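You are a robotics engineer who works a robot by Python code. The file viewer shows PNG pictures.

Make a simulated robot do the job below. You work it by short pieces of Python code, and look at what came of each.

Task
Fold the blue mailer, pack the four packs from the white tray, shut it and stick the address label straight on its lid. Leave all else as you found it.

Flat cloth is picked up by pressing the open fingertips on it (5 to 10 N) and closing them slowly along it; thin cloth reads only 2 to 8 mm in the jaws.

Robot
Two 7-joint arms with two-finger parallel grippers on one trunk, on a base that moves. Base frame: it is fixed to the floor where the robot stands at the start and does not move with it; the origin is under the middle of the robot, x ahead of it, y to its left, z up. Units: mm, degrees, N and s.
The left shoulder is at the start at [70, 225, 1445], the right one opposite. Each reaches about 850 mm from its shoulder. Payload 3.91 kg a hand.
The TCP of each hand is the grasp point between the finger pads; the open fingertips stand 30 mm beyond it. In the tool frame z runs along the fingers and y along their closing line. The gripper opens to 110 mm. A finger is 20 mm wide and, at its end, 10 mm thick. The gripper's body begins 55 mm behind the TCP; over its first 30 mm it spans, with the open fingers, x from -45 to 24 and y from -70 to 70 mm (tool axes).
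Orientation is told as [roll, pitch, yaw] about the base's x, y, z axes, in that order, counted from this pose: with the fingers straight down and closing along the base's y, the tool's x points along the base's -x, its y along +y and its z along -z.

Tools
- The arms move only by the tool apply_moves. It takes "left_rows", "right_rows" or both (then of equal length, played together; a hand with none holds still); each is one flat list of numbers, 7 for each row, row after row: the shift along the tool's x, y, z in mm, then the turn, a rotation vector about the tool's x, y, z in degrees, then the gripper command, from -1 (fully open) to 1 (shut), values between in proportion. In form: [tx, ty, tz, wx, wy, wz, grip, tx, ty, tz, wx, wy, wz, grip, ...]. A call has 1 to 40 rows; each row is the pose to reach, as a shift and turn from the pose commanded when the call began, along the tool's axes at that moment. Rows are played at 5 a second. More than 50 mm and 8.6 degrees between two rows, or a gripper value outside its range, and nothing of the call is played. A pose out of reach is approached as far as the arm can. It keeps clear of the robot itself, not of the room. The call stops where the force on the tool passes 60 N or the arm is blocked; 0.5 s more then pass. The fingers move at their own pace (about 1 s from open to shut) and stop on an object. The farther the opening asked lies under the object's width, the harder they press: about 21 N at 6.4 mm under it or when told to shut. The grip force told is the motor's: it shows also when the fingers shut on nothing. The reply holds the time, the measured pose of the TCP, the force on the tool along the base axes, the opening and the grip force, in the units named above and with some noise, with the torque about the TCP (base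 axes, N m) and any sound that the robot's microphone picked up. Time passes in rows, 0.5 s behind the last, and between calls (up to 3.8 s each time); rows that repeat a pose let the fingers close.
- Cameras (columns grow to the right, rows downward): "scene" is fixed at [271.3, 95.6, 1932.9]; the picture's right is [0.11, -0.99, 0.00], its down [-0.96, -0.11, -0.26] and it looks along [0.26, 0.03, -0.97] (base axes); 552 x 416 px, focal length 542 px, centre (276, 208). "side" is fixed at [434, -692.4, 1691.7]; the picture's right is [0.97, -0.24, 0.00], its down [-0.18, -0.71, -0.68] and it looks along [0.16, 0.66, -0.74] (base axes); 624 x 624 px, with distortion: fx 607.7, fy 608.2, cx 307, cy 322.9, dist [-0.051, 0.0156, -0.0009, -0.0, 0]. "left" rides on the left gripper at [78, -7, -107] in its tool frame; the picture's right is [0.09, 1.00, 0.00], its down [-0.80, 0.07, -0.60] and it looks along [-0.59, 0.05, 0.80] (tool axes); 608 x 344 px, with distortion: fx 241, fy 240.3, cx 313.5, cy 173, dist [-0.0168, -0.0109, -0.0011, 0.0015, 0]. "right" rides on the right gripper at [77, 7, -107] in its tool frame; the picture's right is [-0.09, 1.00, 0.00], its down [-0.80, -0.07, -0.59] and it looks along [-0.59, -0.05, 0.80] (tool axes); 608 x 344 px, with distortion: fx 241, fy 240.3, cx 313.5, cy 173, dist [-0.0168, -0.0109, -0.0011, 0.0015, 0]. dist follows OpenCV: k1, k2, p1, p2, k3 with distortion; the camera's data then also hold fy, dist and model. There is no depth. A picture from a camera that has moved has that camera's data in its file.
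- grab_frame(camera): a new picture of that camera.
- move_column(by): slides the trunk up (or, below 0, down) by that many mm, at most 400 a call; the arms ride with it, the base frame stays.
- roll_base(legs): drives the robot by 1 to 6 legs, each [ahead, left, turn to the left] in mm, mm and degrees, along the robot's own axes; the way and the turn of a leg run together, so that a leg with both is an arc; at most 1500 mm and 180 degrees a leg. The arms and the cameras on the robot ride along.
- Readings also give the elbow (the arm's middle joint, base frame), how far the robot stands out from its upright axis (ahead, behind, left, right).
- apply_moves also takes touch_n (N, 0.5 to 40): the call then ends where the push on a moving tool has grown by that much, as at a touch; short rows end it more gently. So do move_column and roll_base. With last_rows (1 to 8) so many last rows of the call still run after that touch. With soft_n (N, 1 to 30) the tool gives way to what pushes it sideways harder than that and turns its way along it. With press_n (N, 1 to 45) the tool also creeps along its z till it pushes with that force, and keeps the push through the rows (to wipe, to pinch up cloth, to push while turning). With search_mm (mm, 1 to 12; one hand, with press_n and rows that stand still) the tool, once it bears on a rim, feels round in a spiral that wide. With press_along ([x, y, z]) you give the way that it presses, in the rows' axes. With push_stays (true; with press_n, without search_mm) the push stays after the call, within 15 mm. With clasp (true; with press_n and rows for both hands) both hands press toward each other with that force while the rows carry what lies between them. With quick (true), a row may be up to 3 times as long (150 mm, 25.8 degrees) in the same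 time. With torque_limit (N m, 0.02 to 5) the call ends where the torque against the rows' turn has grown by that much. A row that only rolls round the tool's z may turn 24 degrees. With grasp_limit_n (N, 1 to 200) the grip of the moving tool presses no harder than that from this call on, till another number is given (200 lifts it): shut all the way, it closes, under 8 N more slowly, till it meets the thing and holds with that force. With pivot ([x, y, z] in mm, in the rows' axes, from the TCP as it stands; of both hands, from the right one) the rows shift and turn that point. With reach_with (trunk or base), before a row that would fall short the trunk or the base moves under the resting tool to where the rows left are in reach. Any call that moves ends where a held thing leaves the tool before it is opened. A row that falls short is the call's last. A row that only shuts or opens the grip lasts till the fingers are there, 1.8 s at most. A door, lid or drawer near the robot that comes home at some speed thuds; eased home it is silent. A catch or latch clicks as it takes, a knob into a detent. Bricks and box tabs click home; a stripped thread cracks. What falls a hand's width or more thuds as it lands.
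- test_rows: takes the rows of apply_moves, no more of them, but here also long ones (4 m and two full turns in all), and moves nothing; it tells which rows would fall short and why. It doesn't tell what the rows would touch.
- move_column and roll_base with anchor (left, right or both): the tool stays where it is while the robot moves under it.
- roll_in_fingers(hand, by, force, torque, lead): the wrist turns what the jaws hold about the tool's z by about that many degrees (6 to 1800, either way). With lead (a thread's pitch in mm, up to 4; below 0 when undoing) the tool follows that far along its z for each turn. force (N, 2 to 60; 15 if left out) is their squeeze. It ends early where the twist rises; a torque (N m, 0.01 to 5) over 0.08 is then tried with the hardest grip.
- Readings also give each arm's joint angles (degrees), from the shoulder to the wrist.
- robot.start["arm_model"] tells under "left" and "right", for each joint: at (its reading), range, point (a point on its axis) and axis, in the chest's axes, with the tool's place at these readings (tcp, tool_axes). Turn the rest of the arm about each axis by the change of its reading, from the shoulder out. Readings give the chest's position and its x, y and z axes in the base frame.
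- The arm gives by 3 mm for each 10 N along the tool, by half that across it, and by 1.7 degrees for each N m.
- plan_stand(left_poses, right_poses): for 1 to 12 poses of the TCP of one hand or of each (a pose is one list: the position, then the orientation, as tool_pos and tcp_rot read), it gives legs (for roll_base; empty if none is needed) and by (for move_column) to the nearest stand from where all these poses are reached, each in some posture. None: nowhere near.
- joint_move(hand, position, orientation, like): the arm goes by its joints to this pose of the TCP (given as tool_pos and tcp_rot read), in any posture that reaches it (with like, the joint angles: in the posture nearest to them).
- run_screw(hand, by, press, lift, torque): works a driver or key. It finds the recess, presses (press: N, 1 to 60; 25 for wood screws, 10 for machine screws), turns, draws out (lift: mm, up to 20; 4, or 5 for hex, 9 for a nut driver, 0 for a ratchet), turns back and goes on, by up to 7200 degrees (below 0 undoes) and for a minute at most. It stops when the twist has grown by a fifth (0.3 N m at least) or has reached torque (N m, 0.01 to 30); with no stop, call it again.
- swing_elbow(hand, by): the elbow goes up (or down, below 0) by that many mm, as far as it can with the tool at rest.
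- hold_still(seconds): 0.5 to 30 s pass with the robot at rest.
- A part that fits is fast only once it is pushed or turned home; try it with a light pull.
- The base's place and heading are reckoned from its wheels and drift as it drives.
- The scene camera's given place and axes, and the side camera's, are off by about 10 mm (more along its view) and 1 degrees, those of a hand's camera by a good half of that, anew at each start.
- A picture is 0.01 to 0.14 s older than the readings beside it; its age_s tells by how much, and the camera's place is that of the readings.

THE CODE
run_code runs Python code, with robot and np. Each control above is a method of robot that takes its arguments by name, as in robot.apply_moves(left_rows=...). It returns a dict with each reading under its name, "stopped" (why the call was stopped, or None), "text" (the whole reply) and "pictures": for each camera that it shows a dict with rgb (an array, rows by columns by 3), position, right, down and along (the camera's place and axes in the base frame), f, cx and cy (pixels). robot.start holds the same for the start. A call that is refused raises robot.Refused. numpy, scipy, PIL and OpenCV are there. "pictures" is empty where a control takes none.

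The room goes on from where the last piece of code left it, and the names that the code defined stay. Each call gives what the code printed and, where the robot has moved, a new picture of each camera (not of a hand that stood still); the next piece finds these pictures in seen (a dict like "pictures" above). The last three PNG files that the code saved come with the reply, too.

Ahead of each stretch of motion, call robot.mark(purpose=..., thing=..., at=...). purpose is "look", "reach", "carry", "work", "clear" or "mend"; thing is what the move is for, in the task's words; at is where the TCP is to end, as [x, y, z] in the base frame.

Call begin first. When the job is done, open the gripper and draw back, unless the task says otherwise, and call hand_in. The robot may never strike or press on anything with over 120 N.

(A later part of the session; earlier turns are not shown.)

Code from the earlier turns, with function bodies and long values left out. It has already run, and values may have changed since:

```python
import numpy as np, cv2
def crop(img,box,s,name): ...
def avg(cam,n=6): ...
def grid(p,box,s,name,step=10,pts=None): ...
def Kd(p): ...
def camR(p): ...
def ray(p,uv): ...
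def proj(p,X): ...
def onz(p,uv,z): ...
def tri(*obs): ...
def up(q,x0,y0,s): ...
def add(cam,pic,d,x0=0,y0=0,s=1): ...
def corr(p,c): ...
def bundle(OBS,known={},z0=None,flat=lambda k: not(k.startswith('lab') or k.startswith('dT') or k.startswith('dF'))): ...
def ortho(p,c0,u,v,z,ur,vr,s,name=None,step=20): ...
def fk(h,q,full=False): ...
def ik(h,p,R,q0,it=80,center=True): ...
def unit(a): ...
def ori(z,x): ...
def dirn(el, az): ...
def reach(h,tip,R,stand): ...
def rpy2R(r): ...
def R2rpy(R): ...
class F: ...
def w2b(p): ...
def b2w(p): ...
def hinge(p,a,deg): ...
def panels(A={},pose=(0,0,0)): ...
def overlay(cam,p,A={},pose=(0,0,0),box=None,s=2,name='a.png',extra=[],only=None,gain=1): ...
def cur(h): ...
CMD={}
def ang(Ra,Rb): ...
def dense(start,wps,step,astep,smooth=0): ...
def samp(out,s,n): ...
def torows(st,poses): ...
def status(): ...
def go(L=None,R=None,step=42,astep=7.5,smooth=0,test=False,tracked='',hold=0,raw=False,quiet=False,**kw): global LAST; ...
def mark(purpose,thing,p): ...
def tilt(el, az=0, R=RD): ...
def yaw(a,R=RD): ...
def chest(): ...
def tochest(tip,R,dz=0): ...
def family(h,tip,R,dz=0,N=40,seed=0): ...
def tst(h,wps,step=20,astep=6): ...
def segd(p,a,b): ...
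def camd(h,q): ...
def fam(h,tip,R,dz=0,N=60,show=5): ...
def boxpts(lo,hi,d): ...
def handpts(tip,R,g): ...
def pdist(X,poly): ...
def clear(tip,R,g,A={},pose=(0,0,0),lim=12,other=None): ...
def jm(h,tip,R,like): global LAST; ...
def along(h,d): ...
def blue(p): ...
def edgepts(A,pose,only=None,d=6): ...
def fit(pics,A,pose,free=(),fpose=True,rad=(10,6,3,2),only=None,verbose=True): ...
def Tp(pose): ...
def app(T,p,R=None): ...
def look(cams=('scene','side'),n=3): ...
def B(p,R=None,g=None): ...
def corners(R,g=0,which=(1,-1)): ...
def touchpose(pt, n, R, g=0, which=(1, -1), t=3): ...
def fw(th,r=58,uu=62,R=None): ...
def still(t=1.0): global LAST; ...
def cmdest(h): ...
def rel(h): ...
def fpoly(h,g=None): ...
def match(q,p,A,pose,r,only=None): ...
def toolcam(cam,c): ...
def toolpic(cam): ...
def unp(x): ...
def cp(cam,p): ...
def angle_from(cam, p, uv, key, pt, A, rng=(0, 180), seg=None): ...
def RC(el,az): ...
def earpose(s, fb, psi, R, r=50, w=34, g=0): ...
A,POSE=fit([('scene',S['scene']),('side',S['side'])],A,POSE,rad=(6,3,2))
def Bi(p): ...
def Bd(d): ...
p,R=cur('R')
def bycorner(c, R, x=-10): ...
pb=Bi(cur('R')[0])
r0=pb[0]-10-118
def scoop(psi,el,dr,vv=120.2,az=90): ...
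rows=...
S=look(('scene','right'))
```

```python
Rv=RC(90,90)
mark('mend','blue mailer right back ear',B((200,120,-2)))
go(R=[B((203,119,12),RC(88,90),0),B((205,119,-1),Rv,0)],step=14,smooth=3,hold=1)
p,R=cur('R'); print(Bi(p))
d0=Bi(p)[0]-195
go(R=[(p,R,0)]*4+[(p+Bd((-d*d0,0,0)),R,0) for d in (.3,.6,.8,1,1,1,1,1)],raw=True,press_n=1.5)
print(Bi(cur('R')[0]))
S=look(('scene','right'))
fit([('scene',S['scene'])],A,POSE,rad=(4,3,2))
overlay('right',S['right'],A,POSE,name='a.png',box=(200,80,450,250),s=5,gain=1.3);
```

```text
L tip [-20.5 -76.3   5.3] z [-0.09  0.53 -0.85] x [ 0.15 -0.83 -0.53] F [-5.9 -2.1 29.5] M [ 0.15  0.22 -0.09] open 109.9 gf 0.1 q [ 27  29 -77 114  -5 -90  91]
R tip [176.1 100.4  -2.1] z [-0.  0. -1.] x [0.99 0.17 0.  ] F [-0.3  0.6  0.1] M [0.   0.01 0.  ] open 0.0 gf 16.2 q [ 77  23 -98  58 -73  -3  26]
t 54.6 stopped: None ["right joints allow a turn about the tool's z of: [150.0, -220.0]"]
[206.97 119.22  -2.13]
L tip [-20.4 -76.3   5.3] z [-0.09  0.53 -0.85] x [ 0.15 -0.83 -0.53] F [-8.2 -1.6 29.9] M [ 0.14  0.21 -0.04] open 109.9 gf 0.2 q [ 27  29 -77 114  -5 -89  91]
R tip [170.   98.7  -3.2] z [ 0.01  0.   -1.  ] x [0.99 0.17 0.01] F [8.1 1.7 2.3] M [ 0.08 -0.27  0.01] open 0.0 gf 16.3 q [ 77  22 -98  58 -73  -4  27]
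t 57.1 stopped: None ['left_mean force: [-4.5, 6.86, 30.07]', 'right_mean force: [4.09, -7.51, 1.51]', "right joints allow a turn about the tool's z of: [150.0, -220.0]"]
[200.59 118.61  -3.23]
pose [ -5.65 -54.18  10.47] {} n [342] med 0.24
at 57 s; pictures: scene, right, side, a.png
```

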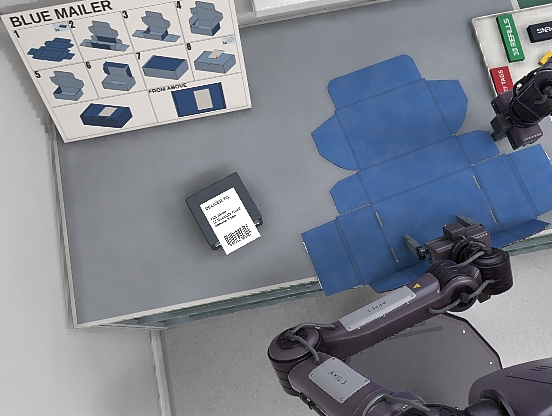

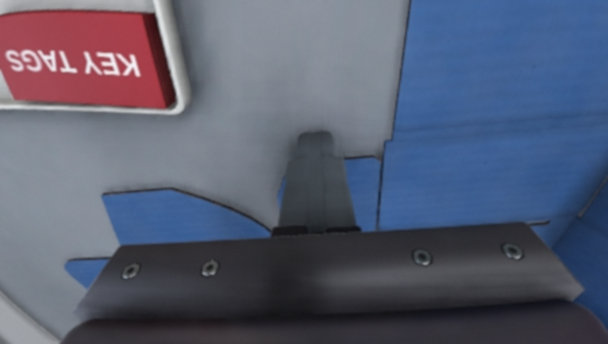

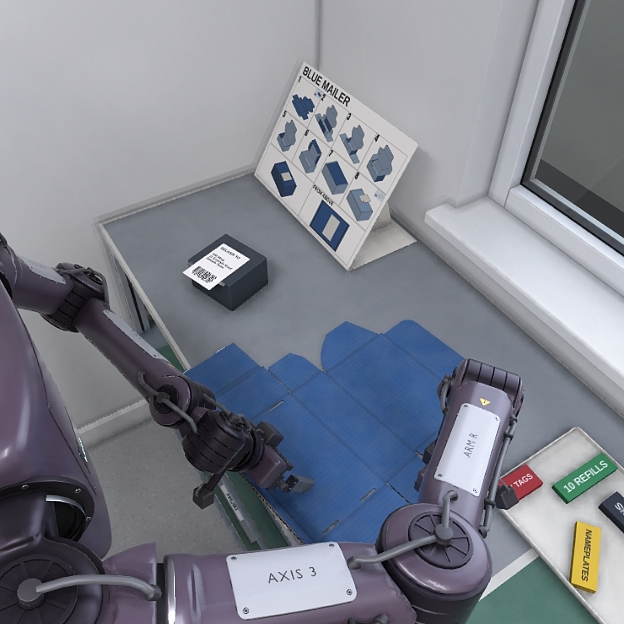

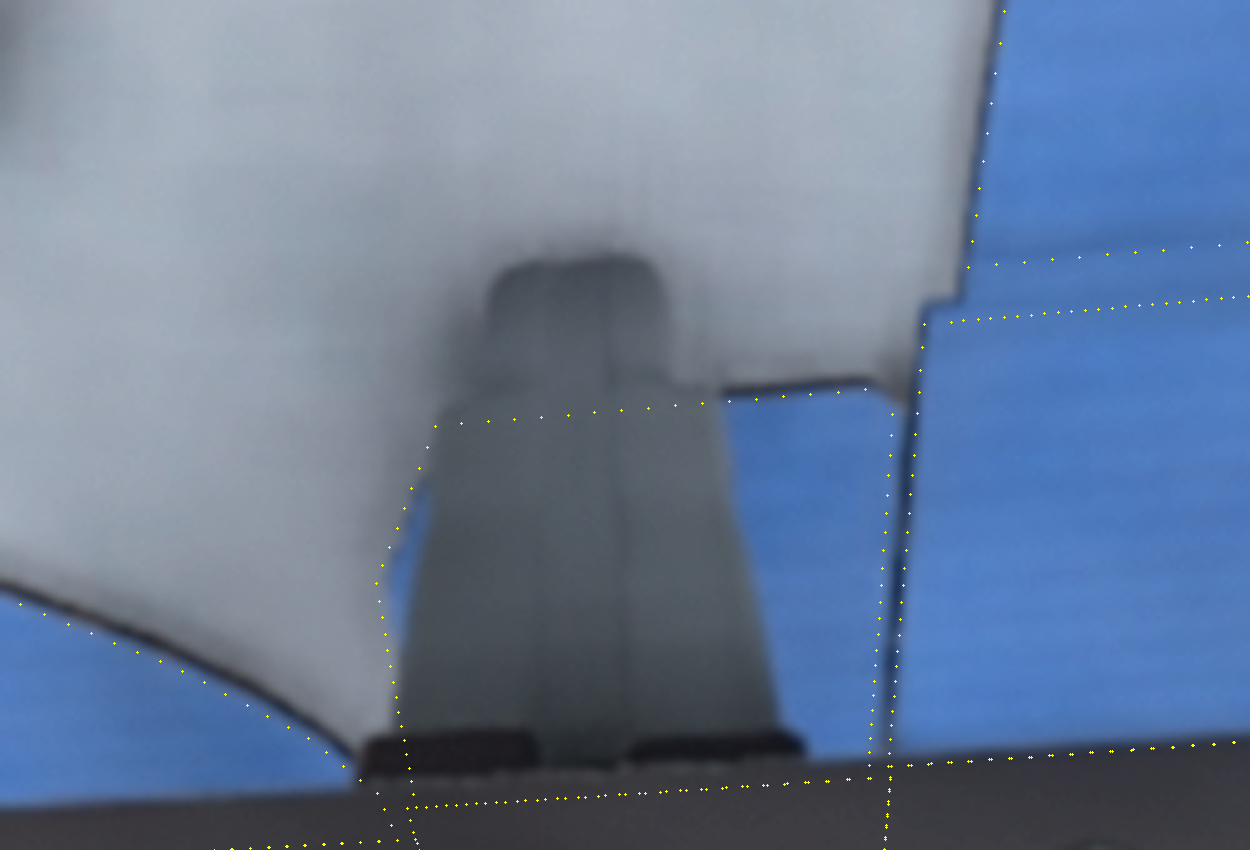

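```python
p,R=cur('R')
rows=[(p+Bd((-h*h/146,0,h)),R,0) for h in (1,2.5,4.5,7,10)]
go(R=rows,raw=True)
print(Bi(cur('R')[0]))
S=look(('scene','right'))
overlay('right',S['right'],A,POSE,name='a.png',box=(200,80,450,250),s=5,gain=1.3);
```

```text
L tip [-20.4 -76.3   5.3] z [-0.09  0.53 -0.85] x [ 0.15 -0.83 -0.53] F [-7.6 -2.7 30.2] M [ 0.17  0.16 -0.06] open 109.9 gf 0.0 q [ 27  29 -77 114  -4 -90  92]
R tip [168.5  99.5   6.4] z [ 0.01  0.   -1.  ] x [0.99 0.17 0.01] F [8.8 2.1 0.5] M [ 0.07 -0.25  0.01] open 0.0 gf 16.9 q [ 78  22 -98  59 -74  -4  28]
t 58.6 stopped: None ["right joints allow a turn about the tool's z of: [150.0, -230.0]"]
[199.33 119.68   6.37]
at 59 s; pictures: scene, right, side, a.png
```

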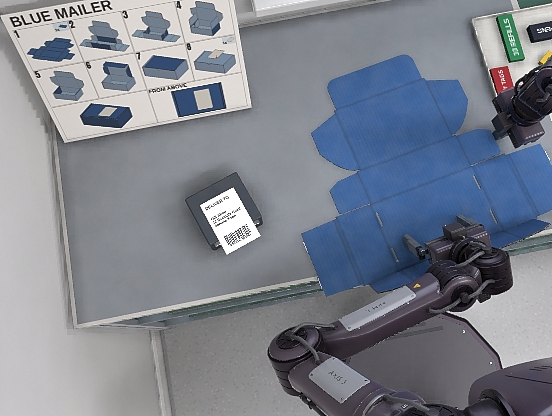

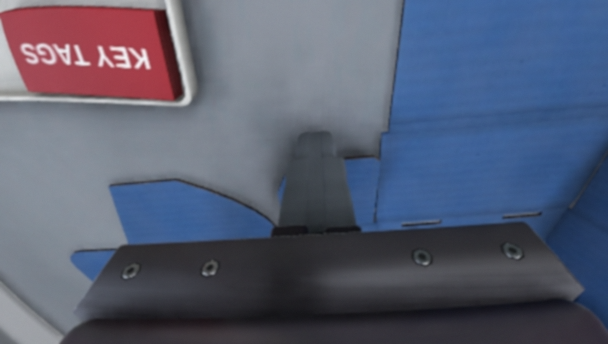

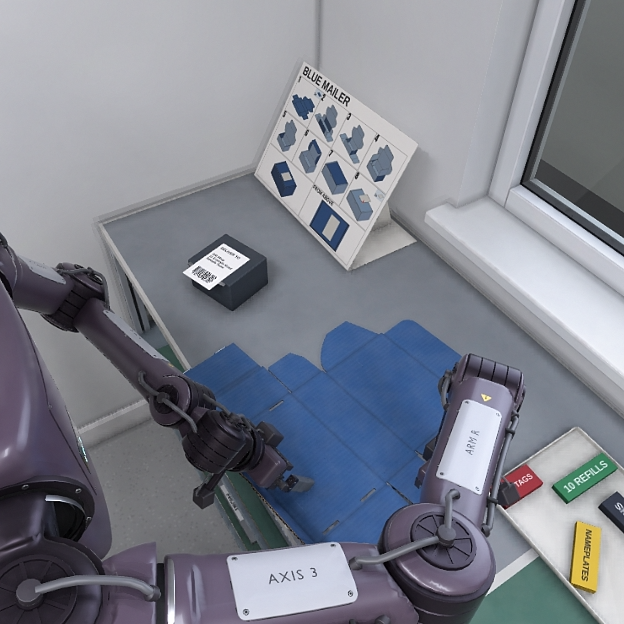

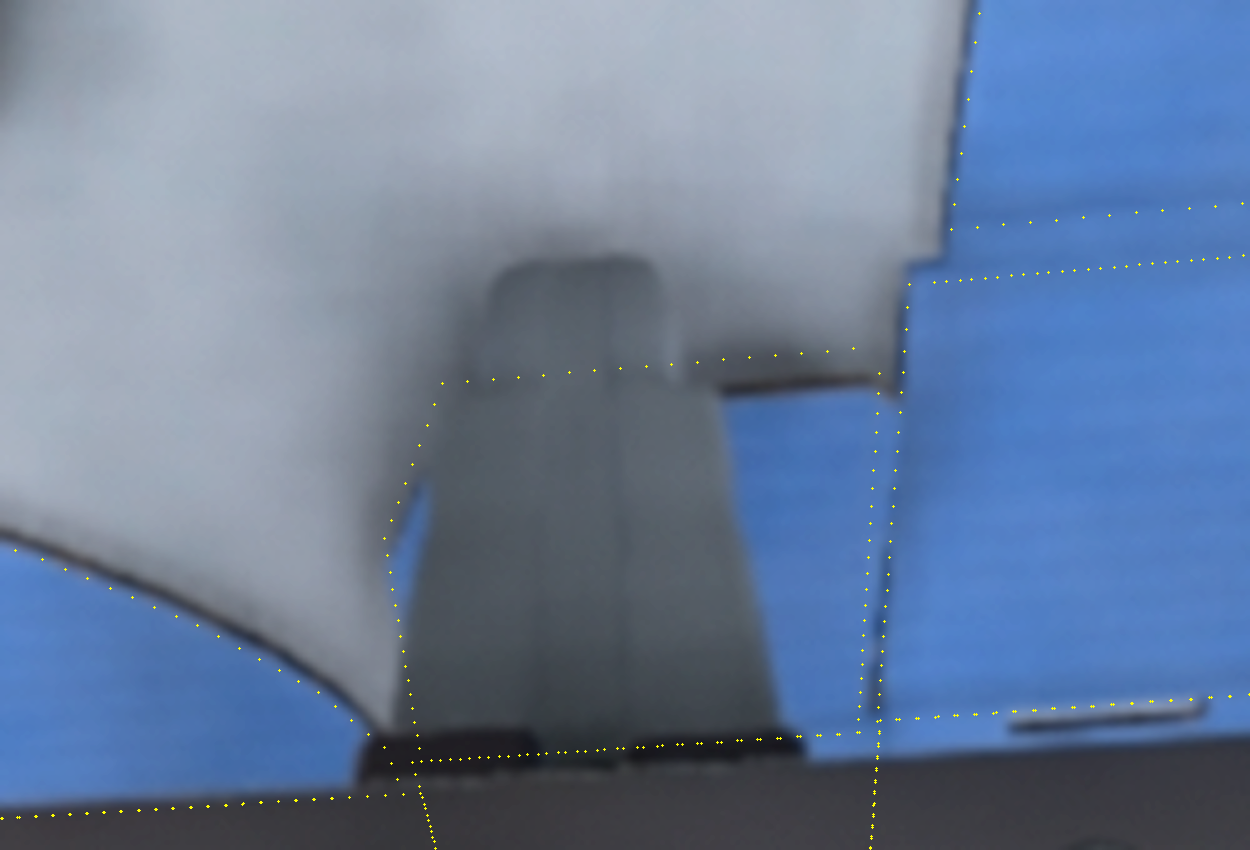

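```python
p,R=cur('R'); pb=Bi(p); ps0=np.degrees(np.arcsin(9.6/72.6))
def arcp(psi,dr=0):
    t=np.radians(psi); t0=np.radians(ps0)
    # commanded corner is ~5.5 mm inside along -u now; turn that overshoot to the radial direction
    ov=5.5-dr
    return p+Bd((72.6*(np.cos(t)-np.cos(t0))+5.5-ov*np.cos(t),0,72.6*(np.sin(t)-np.sin(t0))-ov*np.sin(t)*min(1,psi/30)))
rows=[(arcp(a,d),R,0) for a,d in ((12,0),(18,0),(25,.3),(33,.6),(42,1),(50,1.3))]
go(R=rows,raw=True)
print(Bi(cur('R')[0]))
S=look(('scene','right'))
overlay('right',S['right'],{**A,'ebR':50},POSE,name='a.png',box=(150,50,500,260),s=4,gain=1.3,only=['ebR','b','dR']);
```

```text
L tip [-20.4 -76.3   5.3] z [-0.09  0.53 -0.85] x [ 0.15 -0.83 -0.53] F [-4.3 -2.7 28.8] M [ 0.12  0.28 -0.05] open 109.9 gf 0.1 q [ 27  29 -76 114  -5 -90  91]
R tip [142.7  94.8  49.7] z [ 0. -0. -1.] x [0.98 0.17 0.  ] F [ 2.6 -1.3  0.8] M [ 0.01 -0.04  0.01] open 0.0 gf 17.2 q [  85   22 -101   66  -76    1   35]
t 60.2 stopped: None ["right joints allow a turn about the tool's z of: [140.0, -230.0]"]
[173.09 119.69  49.67]
at 60 s; pictures: scene, right, side, a.png
```

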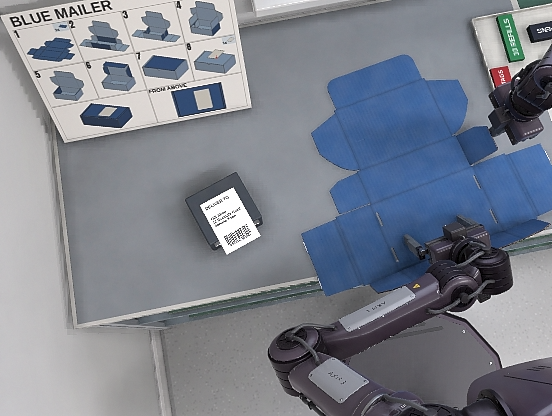

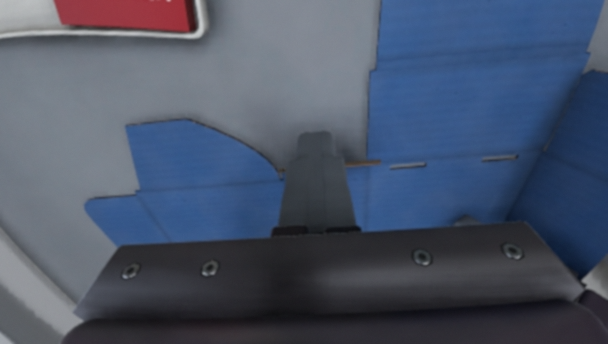

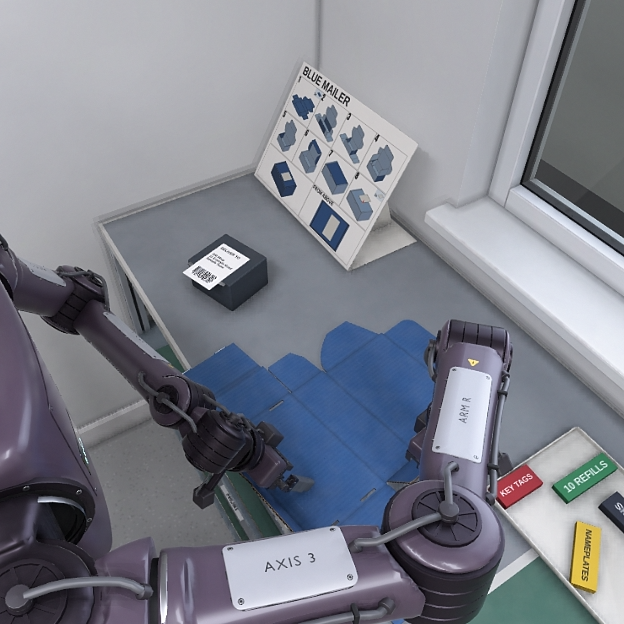

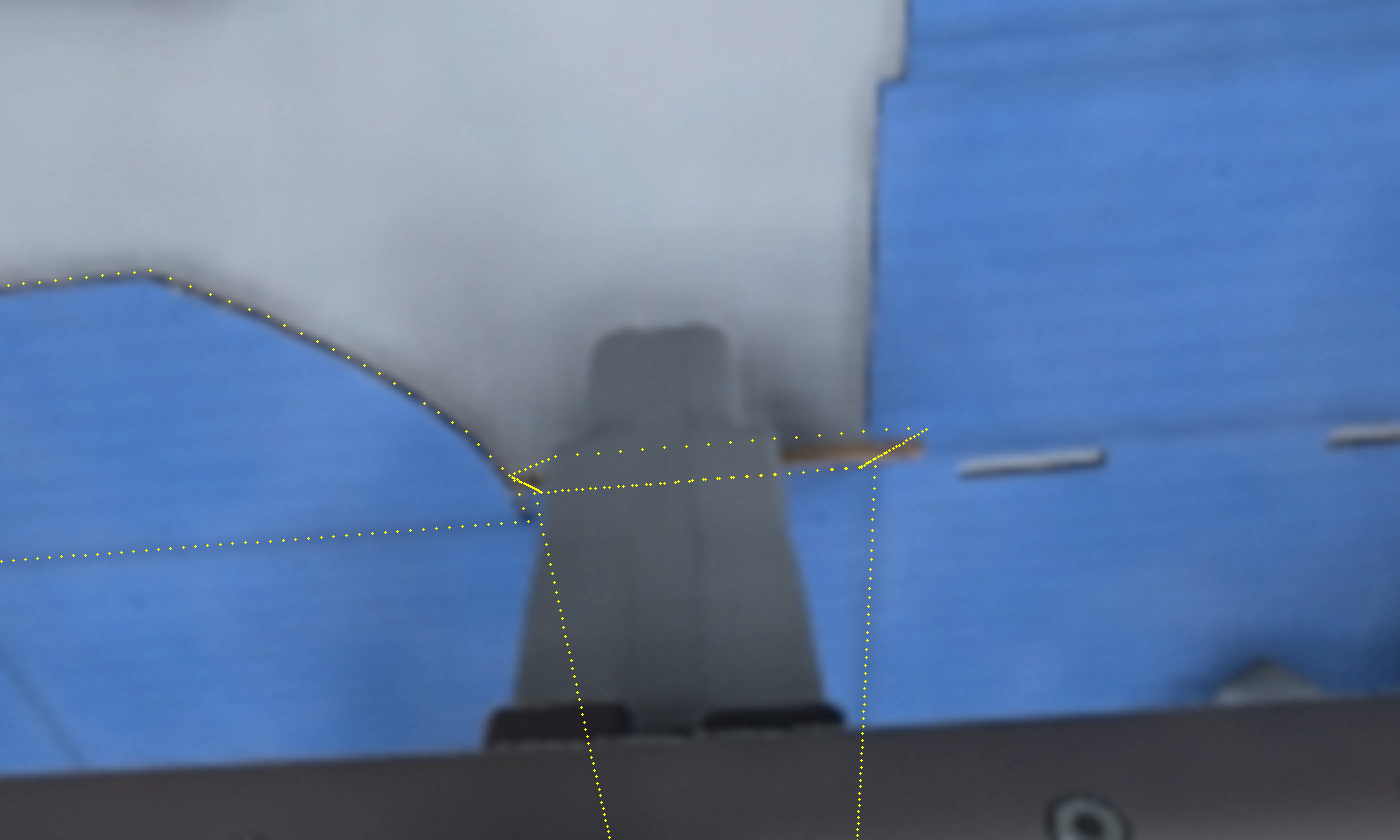

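```python
def earflat(psi,r,el,s=1,vv=119):
    t=np.radians(psi); R=RC(el,90*s); n=np.array([-s*np.sin(t),0,np.cos(t)])
    q=touchpose(np.array([s*118,vv,0])+r*np.array([s*np.cos(t),0,np.sin(t)]),n,R,t=3); q[1]=vv; return B(q,R,0)
path=[B((163,119,51),RC(88,90),0),B((148,119,53),RC(85,90),0)]+[earflat(a,56,el) for a,el in((92,82),(110,80),(128,78),(145,78),(160,78),(174,78))]
print([np.round(Bi(w[0])) for w in path])
go(R=path,step=16,smooth=3,test=True)
mark('work','blue mailer right back ear',path[-1][0])
go(R=path,step=16,smooth=3,hold=2)
print(Bi(cur('R')[0]))
S=look(('scene','right'))
A,POSE=fit([('scene',S['scene'])],{**A,'ebR':170},POSE,rad=(4,3,2))
overlay('right',S['right'],A,POSE,name='a.png',box=(150,50,500,260),s=4,gain=1.3,only=['ebR','b','dR']);
```

```text
[array([163., 119.,  51.]), array([148., 119.,  53.]), array([129., 119.,  55.]), array([112., 119.,  52.]), array([ 96., 119.,  44.]), array([ 84., 119.,  33.]), array([ 75., 119.,  20.]), array([ 55., 119.,  11.])]
rows 9 every row is in reach
L tip [-20.4 -76.2   5.3] z [-0.09  0.53 -0.85] x [ 0.15 -0.83 -0.53] F [-3.3 -0.8 29.1] M [ 0.18  0.3  -0.03] open 109.9 gf 0.1 q [ 27  29 -77 114  -5 -90  91]
R tip [24.6 71.1 11.3] z [-0.21 -0.03 -0.98] x [ 0.96  0.18 -0.21] F [0.6 0.2 0.8] M [-0.02  0.01  0.  ] open 0.0 gf 16.4 q [  81   14 -104   63  -64    8   41]
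t 63.3 stopped: None ['left_mean force: [-2.76, 3.86, 29.07]', 'right_mean force: [-0.15, 0.06, 0.81]', "right joints allow a turn about the tool's z of: [150.0, -240.0]"]
[ 52.66 117.62  11.33]
pose [ -5.59 -54.01  10.53] {} n [348] med 0.26
at 63 s; pictures: scene, right, side, a.png
```

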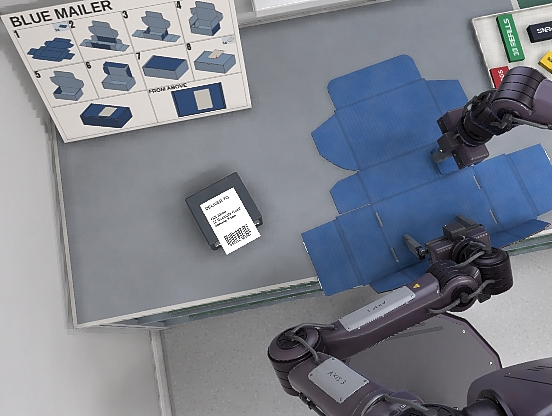

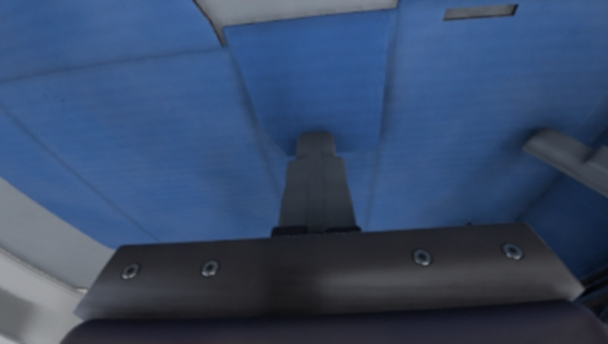

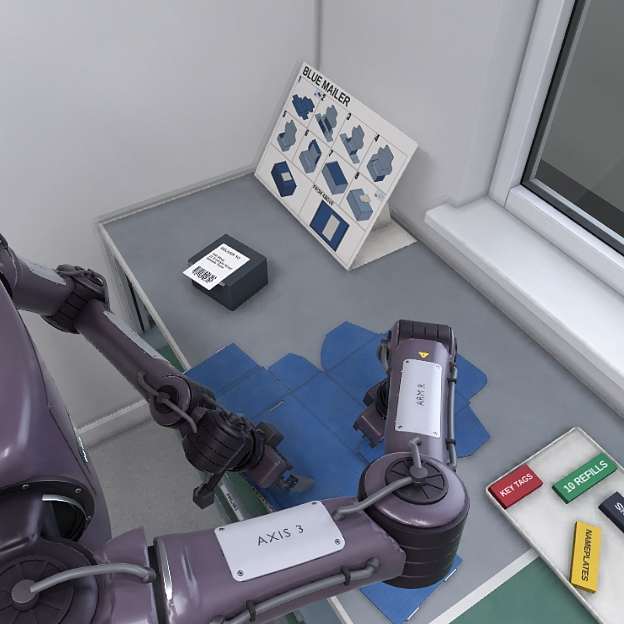

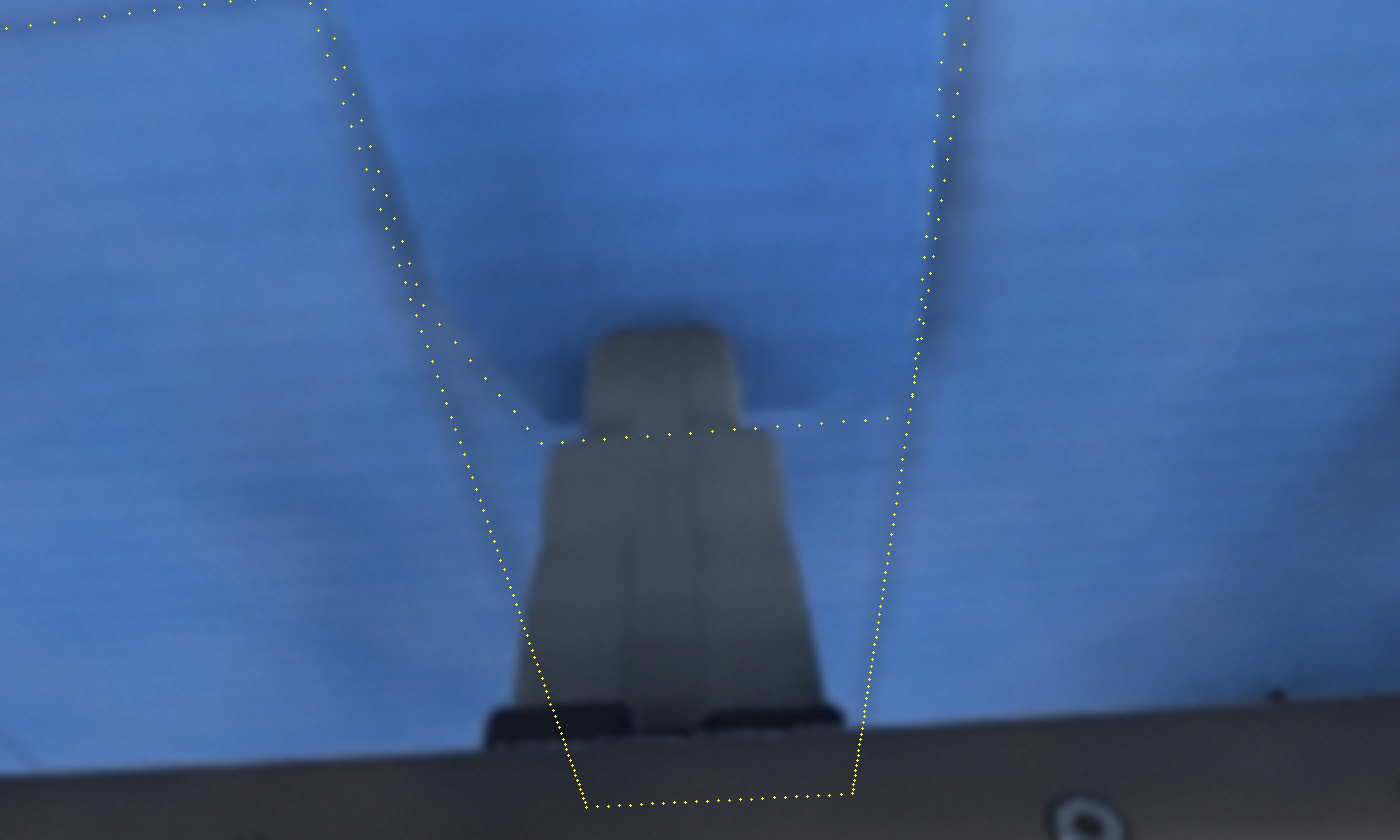

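```python
path=[B((66,117,36),RC(78,90),0),B((92,113,66),RC(76,86),0),B((125,100,92),RC(72,80),0),B((165,60,105),RC(68,72),0)]
mark('clear','blue mailer right back ear',path[-1][0])
go(R=path,step=30,smooth=8)
S=look(('scene','right','side'))
overlay('scene',S['scene'],{**A,'ebR':90},POSE,name='a.png',box=(400,90,552,220),s=7,gain=1.3,only=['ebR','b','dR']);
overlay('right',S['right'],{**A,'ebR':90},POSE,name='b.png',gain=1.3,only=['ebR','b','dR']);
```

```text
L tip [-20.4 -76.2   5.3] z [-0.09  0.53 -0.85] x [ 0.15 -0.83 -0.53] F [-4.2 -2.7 29.4] M [ 0.13  0.25 -0.03] open 109.9 gf 0.0 q [ 26  29 -76 114  -5 -90  91]
R tip [148.9  36.8 106.6] z [-0.37  0.05 -0.93] x [ 0.92 -0.12 -0.37] F [-0.7  0.1 -0.6] M [-0.04  0.01 -0.02] open 0.0 gf 16.0 q [ 84  50 -94  96 -65   9  54]
t 65.1 stopped: None ["right joints allow a turn about the tool's z of: [120.0, -240.0]"]
at 65 s; pictures: scene, right, side, a.png, b.png
```

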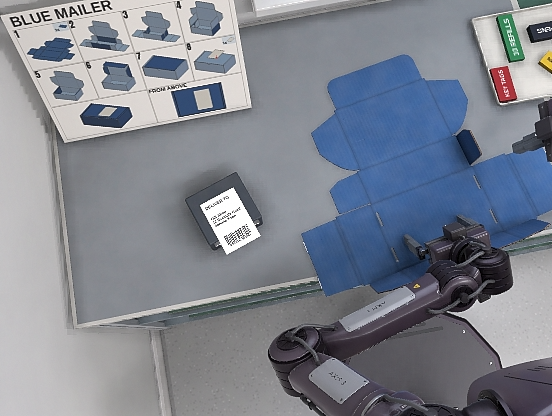

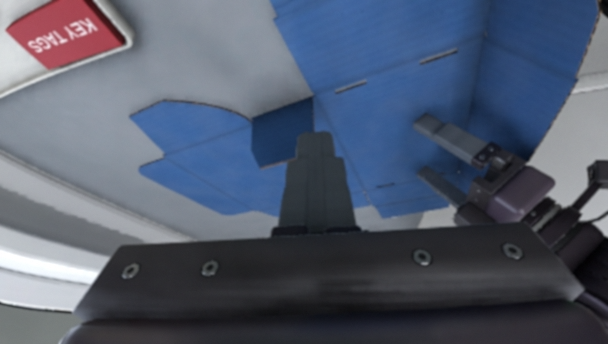

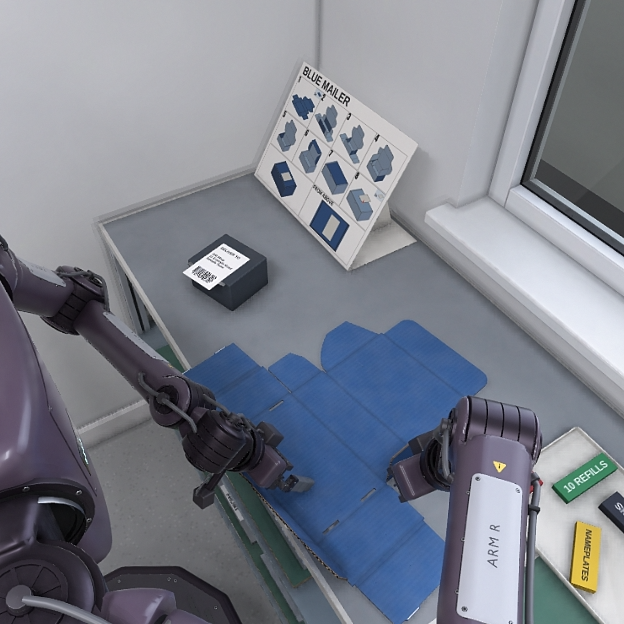

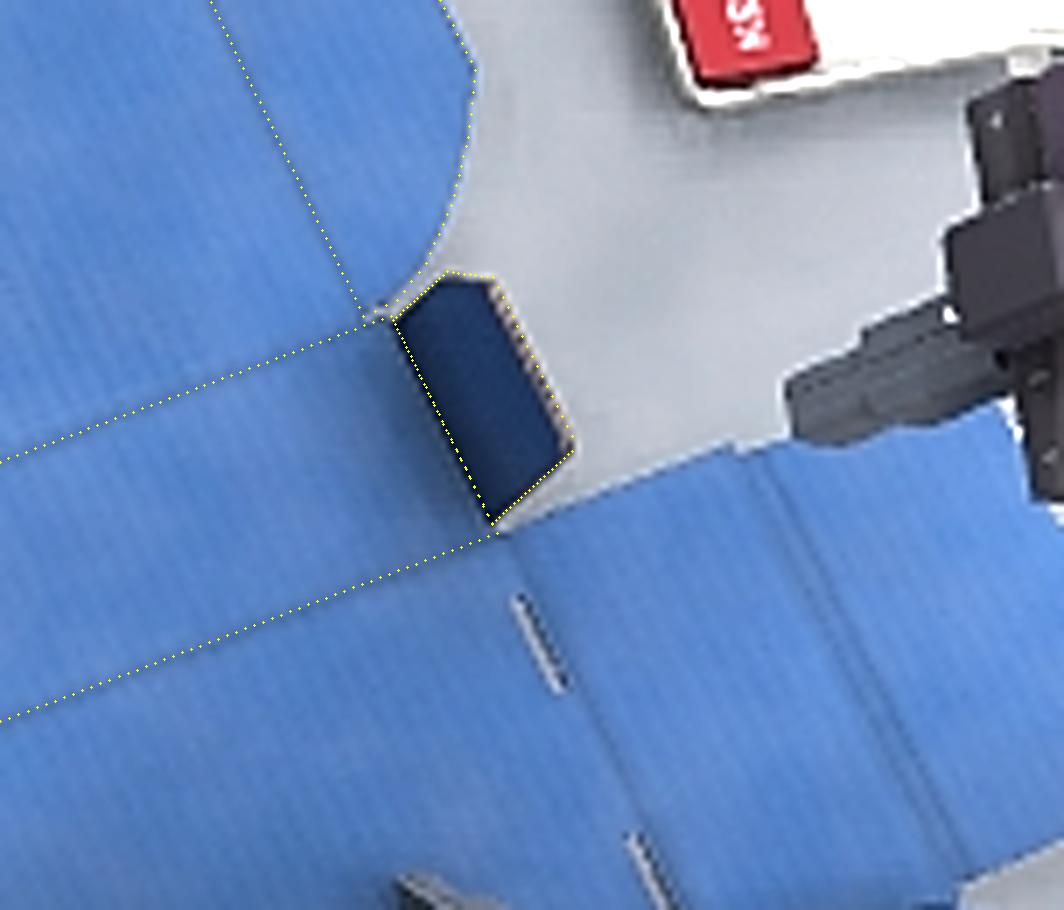

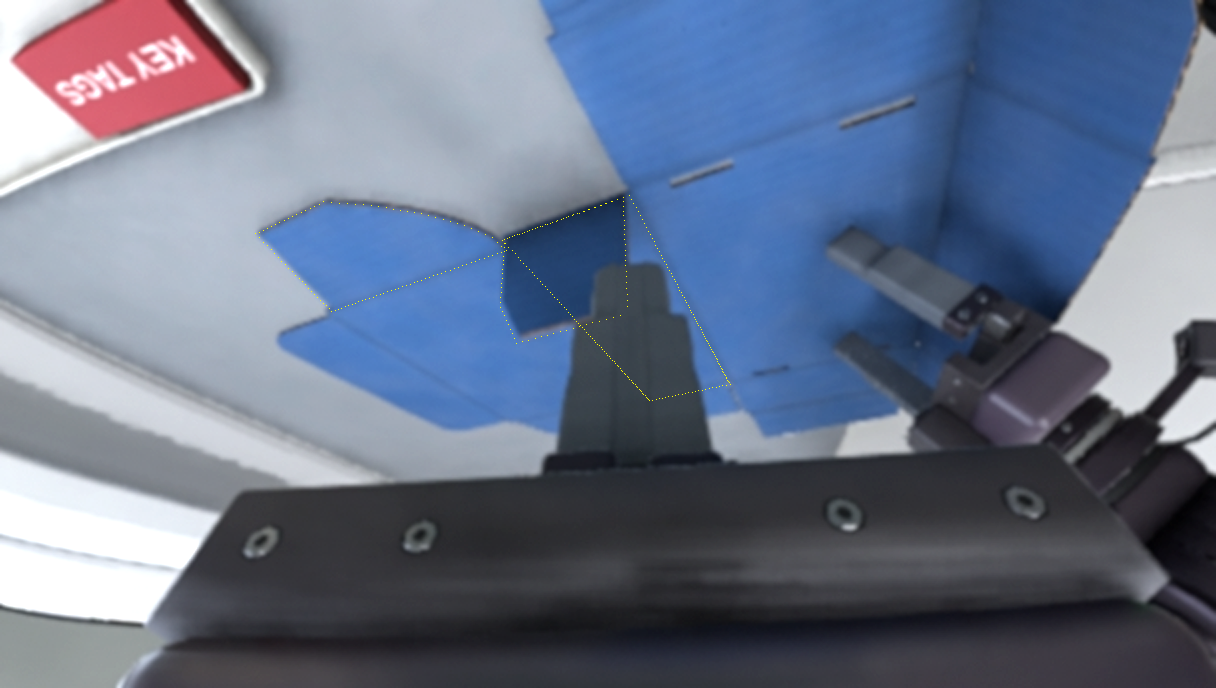

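```python
A={'f':68,'ebR':90}
def fw2(th,R,r=55,uu=95,t=3):
    a=np.radians(th); n=np.array([0,np.sin(a),np.cos(a)]); d=np.array([0,-np.cos(a),np.sin(a)])
    return B(np.array([uu,-77,0])+r*d-n*(t+(corners(R)@n).max()),R,0)
Ra=RC(50,52)
pL,RLc=cur('L'); wl=B((-25,35,12),RC(74,0),110)
pr=[B((170,-60,120),RC(60,62),0),B((140,-130,90),RC(53,55),0),fw2(58,Ra,52)]
fold=[fw2(t,Ra) for t in (68,82,96,110,124)]+[fw2(t,RC(el,az),57,98) for t,el,az in ((138,53,54),(150,56,56),(162,60,58),(175,62,60))]
for w_,t in zip(pr+fold,(68,68,68,68,82,96,110,124,138,150,162,175)): print(t,np.round(Bi(w_[0])),clear(*w_,{**A,'f':t},POSE,other=(wl[0]-[0,0,9],wl[1],110)))
print(clear(wl[0]-[0,0,9],wl[1],110,{**A,'f':170},POSE,lim=20))
go(L=[(pL+[0,0,12],),wl],R=pr,smooth=10,test=True); go(R=pr+fold,test=True);
```

```text
68 [170. -60. 120.] {'hands': 119.0}
68 [ 140. -130.   90.] {'hands': 132.0}
68 [  95. -119.   35.] {'fm-f': 9.1, 'fm-efR': 10.4, 'hands': 100.0}
68 [  95. -113.   45.] {'fp-f': 10.3, 'fm-f': 0.4, 'fm-efR': 4.7, 'hands': 94.0}
82 [  95. -101.   52.] {'fp-f': 10.8, 'fm-f': 3.0, 'fm-efR': 8.8, 'hands': 88.0}
96 [ 95. -86.  56.] {'fp-f': 10.8, 'fm-f': 3.0, 'fm-efR': 11.8, 'hands': 81.0}
110 [ 95. -70.  56.] {'fp-f': 10.4, 'fm-f': 3.0, 'hands': 70.0}
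124 [ 95. -54.  51.] {'fp-f': 9.5, 'fm-f': 3.0, 'fm-efR': 11.0, 'hands': 62.0}
138 [ 98. -41.  45.] {'fp-f': 8.4, 'fm-f': 3.0, 'fm-efR': 8.2, 'hands': 59.0}
150 [ 98. -32.  37.] {'fp-f': 7.1, 'fm-f': 3.0, 'fm-efR': 8.1, 'hands': 56.0}
162 [ 98. -26.  26.] {'fp-f': 5.6, 'fm-f': 3.0, 'fm-efR': 7.9, 'hands': 49.0}
175 [ 98. -21.  13.] {'fp-base': 8.3, 'fp-f': 3.8, 'fp-table': 10.3, 'fm-base': 8.3, 'fm-f': 3.0, 'fm-efR': 7.9, 'fm-table': 10.3, 'hands': 46.0}
{'fp-base': 0.2, 'fp-table': 2.2, 'fm-base': 0.2, 'fm-table': 2.2}
rows 7 every row is in reach
rows 11 every row is in reach
at 65 s; pictures: scene, side
```

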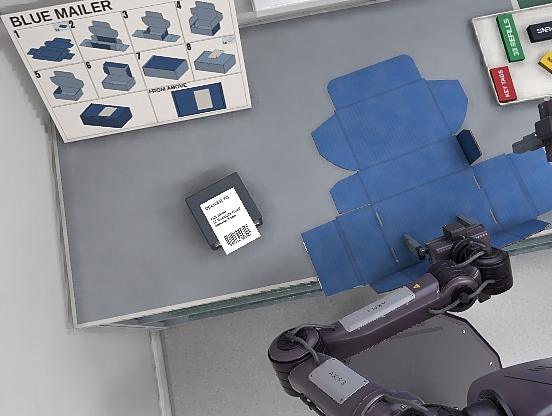

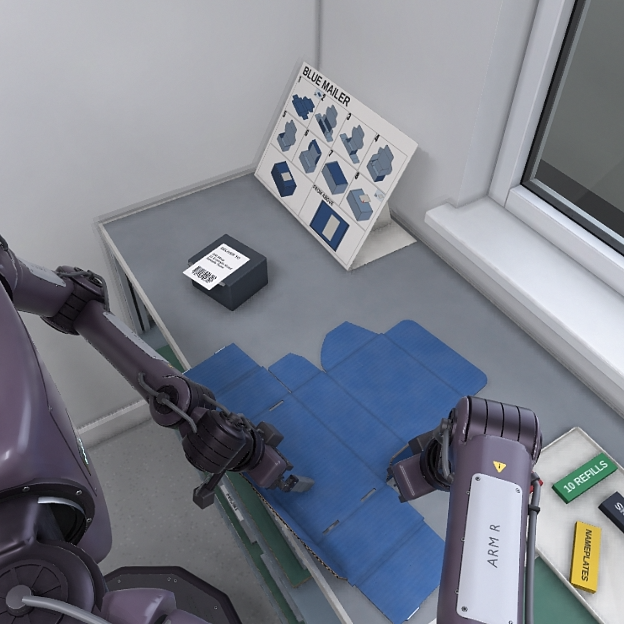

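```python
wl=B((-25,37,17),RC(74,0),110)
pr=[B((170,-60,120),RC(60,62),0),B((135,-140,90),RC(53,55),0),B((97,-128,42),Ra,0)]
mark('reach','blue mailer front wall',pr[-1][0])
go(L=[(pL+[0,0,14],),wl],R=pr,smooth=10,step=36,tracked=rel('L'))
go(L=[(cur('L')[0]*[1,1,0]+[0,0,4],)],step=10,quiet=True)
go(L=[(None,)],hold=3,press_n=35,press_along=along('L',(0,0,-1)),push_stays=True)
S=look(); A,POSE=fit([('scene',S['scene']),('side',S['side'])],A,POSE,rad=(6,3,2)); print(Bi(cur('L')[0]))
fold=[fw2(t,Ra) for t in (68,82,96,110,124)]+[fw2(t,RC(el,az),57,98) for t,el,az in ((138,53,54),(150,56,56),(162,60,58),(175,62,60))]
mark('work','blue mailer front wall',fold[-1][0])
go(R=fold,step=15,smooth=2)
S=look(('scene','side','right','left'))
A,POSE=fit([('scene',S['scene']),('side',S['side'])],{**A,'f':172},POSE,rad=(6,3,2)); print(Bi(cur('R')[0]))
overlay('side',S['side'],A,POSE,box=(150,290,540,624),s=3,name='a.png'); overlay('right',S['right'],A,POSE,name='b.png');
```

```text
L tip [-36.4 -24.5  12.5] z [-0.05  0.26 -0.96] x [ 0.18 -0.95 -0.27] F [-0.9 -0.6 -0.2] M [-0.01 -0.02 -0.01] open 109.9 gf 0.0 q [  7   8 -36 105 -11 -95  57]
R tip [ 109.9 -158.8   41.9] z [-0.57  0.29 -0.77] x [ 0.68 -0.36 -0.64] F [-0.   0.6  0.3] M [-0.02  0.02 -0.01] open 0.0 gf 15.9 q [  55   79 -104  135  -16  -18   54]
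t 67.7 stopped: None ["left joints allow a turn about the tool's z of: [50.0, -180.0]", "right joints allow a turn about the tool's z of: [120.0, -230.0]"]
L tip [-37.3 -27.1   4.7] z [-0.05  0.27 -0.96] x [ 0.18 -0.95 -0.27] F [-4.2 -4.5 34.5] M [-0.18  0.07 -0.06] open 109.6 gf 0.0 q [  7   9 -37 103 -10 -93  58]
R tip [ 110.3 -161.1   42.1] z [-0.57  0.29 -0.77] x [ 0.68 -0.36 -0.64] F [-0.3 -0.1 -0.3] M [-0.01  0.01  0.  ] open 0.0 gf 16.5 q [  55   78 -104  135  -16  -18   54]
t 70.0 stopped: None ['left_mean force: [-3.02, 2.27, 20.3]', 'right_mean force: [0.35, -0.06, -0.32]', "left joints allow a turn about the tool's z of: [280.0, -180.0]"]
pose [ -5.23 -54.06  10.52] {} n [373, 423] med 0.31
[-26.64  32.38   4.71]
L tip [-37.1 -26.6   4.8] z [-0.05  0.28 -0.96] x [ 0.18 -0.94 -0.29] F [-5.7  3.8 34.6] M [ 0.06  0.27 -0.03] open 109.7 gf 0.1 q [  8   9 -37 103 -10 -93  58]
R tip [ 94.4 -67.6  26.5] z [-0.45  0.15 -0.88] x [ 0.83 -0.29 -0.48] F [  7.1 -19.6  36.4] M [-0.37 -0.03 -0.03] open 0.0 gf 16.3 q [ 70  56 -99 114 -43 -11  68]
t 72.3 stopped: None ["right joints allow a turn about the tool's z of: [110.0, -250.0]"]
pose [ -4.86 -53.64  10.8 ] {} n [364, 378] med 0.34
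[ 94.94 -32.29  26.53]
at 73 s; pictures: scene, right, left, side, a.png, b.png
```

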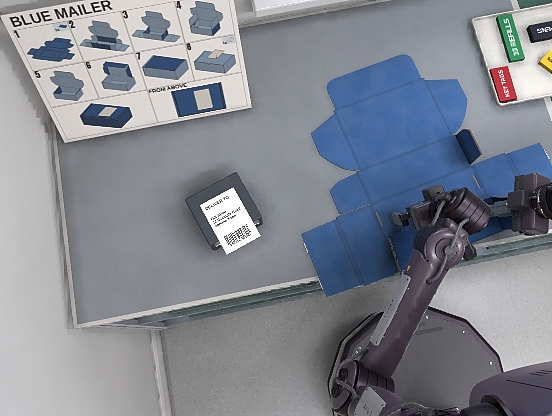

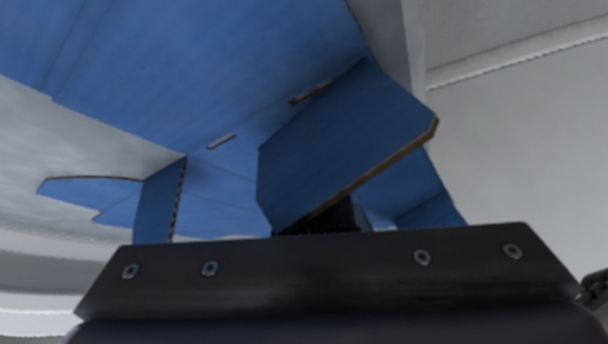

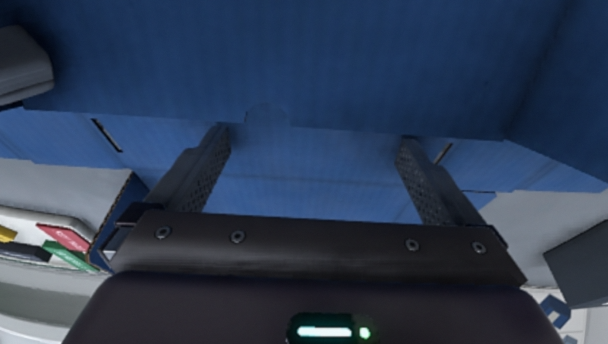

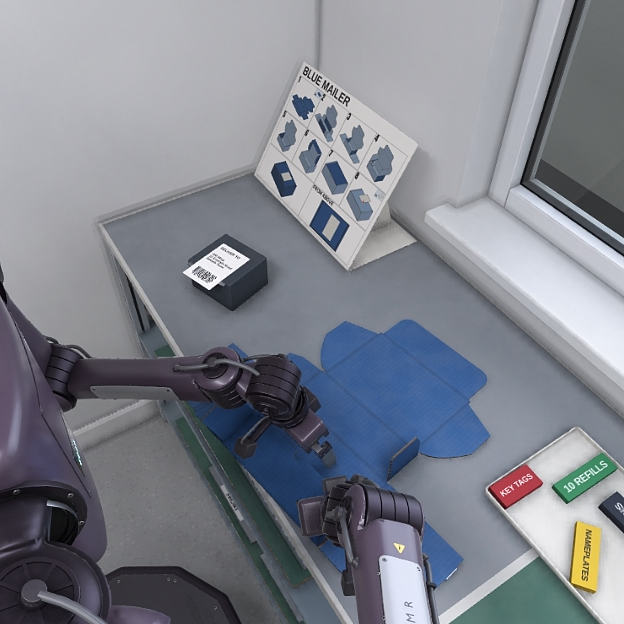

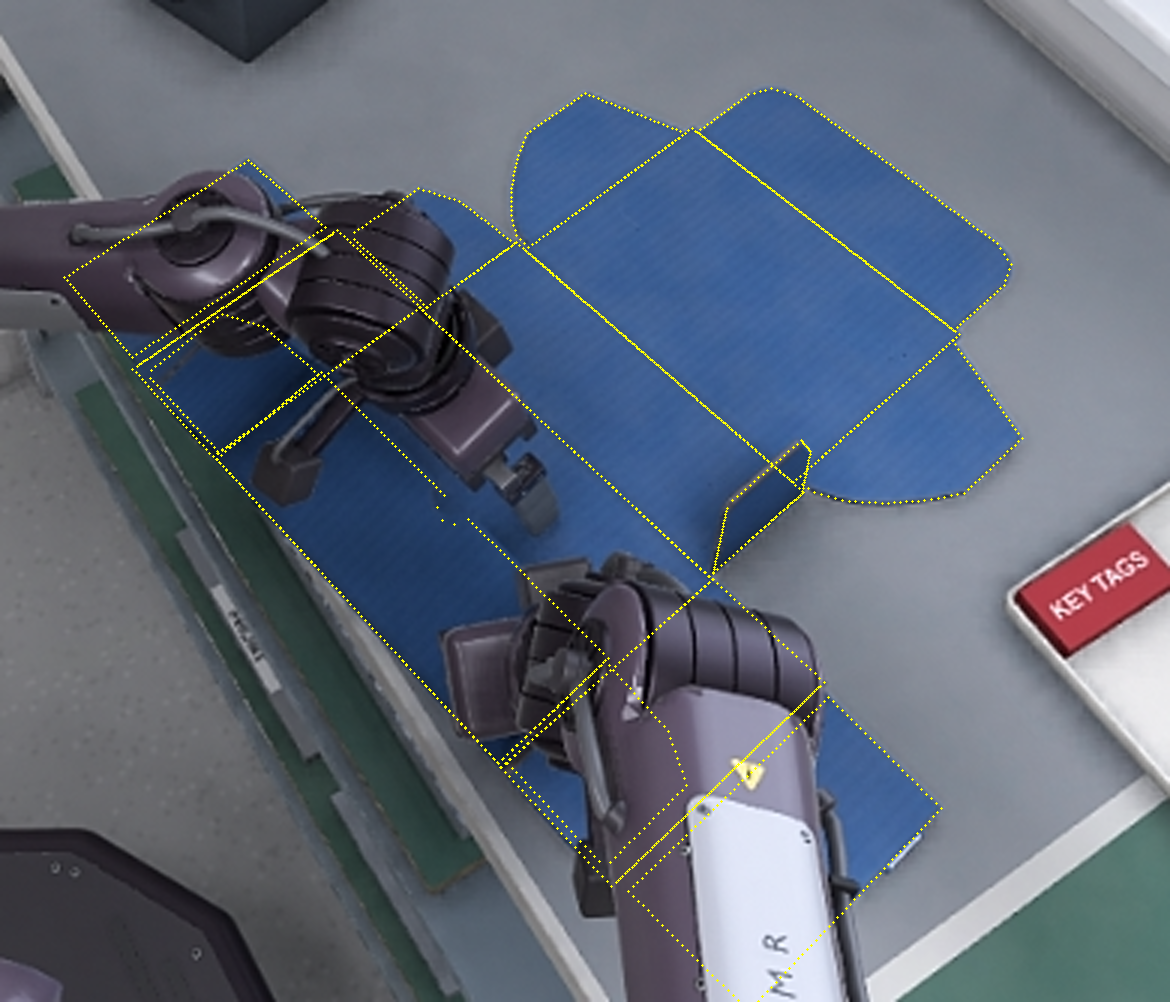

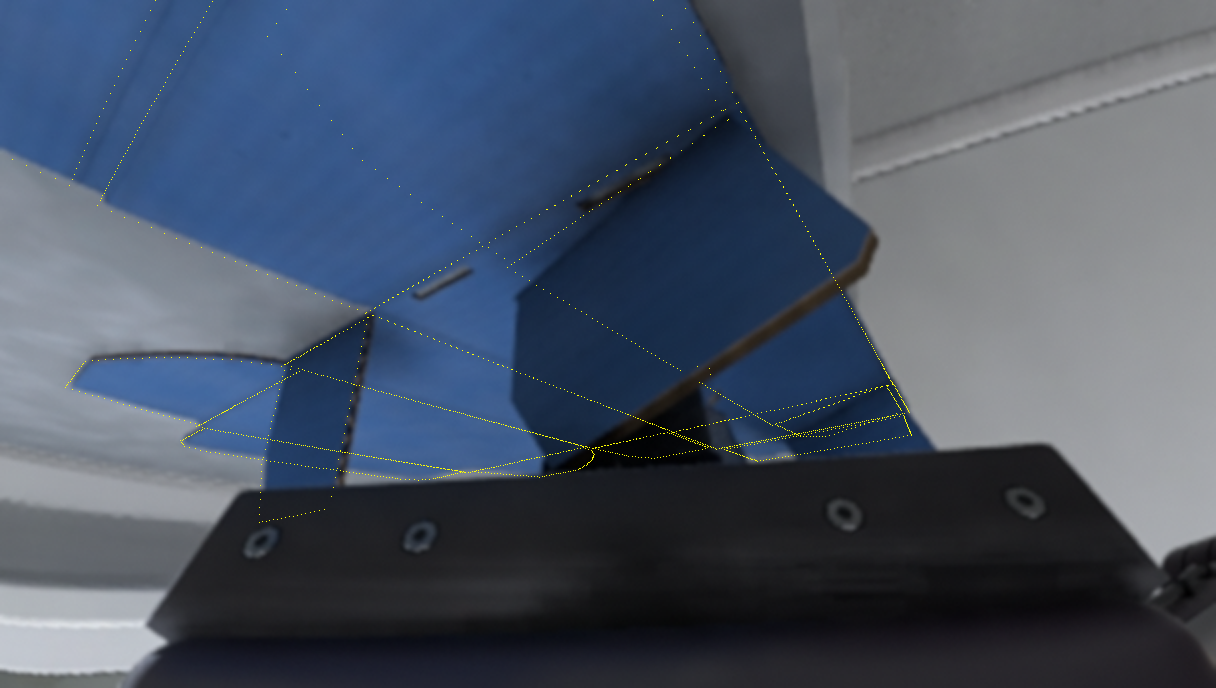

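```python
print([angle_from('left',S['left'],uv,'f',(-118,-154.5),A,(130,180),seg=(118,-154.5)) for uv in ((150,117),(350,130),(480,138))])
back=[fw2(t,RC(el,az),57,98) for t,el,az in ((150,58,57),(138,54,54))]+[fw2(t,Ra) for t in (124,110,96,82,68)]+[B((112,-130,42),RC(52,52),0)]
mark('clear','blue mailer front wall',back[-1][0])
CMD['R']=fold[-1]
go(R=back,step=18,smooth=2,tracked='R')
S=look(('scene','side','right','left'))
A,POSE=fit([('scene',S['scene']),('side',S['side'])],{**A,'f':78},POSE,rad=(6,3,2)); print(Bi(cur('R')[0]))
overlay('scene',S['scene'],A,POSE,box=(290,140,552,310),s=4,name='a.png');overlay('side',S['side'],A,POSE,box=(150,330,450,624),s=3.5,name='c.png'); overlay('right',S['right'],A,POSE,name='b.png');
```

```text
[(np.float64(0.6519372565655706), np.float64(157.5)), (np.float64(1.6399577068279045), np.float64(157.5)), (np.float64(0.6963079136112478), np.float64(161.5))]
L tip [-35.8 -25.7   2.1] z [-0.05  0.27 -0.96] x [ 0.18 -0.94 -0.27] F [-5.6 -3.8 36.6] M [-0.21  0.21 -0.05] open 109.7 gf 0.0 q [  7   8 -37 104 -10 -94  58]
R tip [ 131.9 -162.3   40.7] z [-0.55  0.29 -0.79] x [ 0.7  -0.35 -0.62] F [ 0.8 -0.9 -0.1] M [-0.02  0.01  0.01] open 0.0 gf 16.0 q [  56   82 -103  135  -19  -17   54]
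t 75.6 stopped: None ["right joints allow a turn about the tool's z of: [110.0, -220.0]"]
pose [ -4.93 -53.57  10.77] {} n [442, 513] med 0.44
[ 114.13 -132.37   40.69]
at 76 s; pictures: scene, right, side, a.png, c.png, b.png
```

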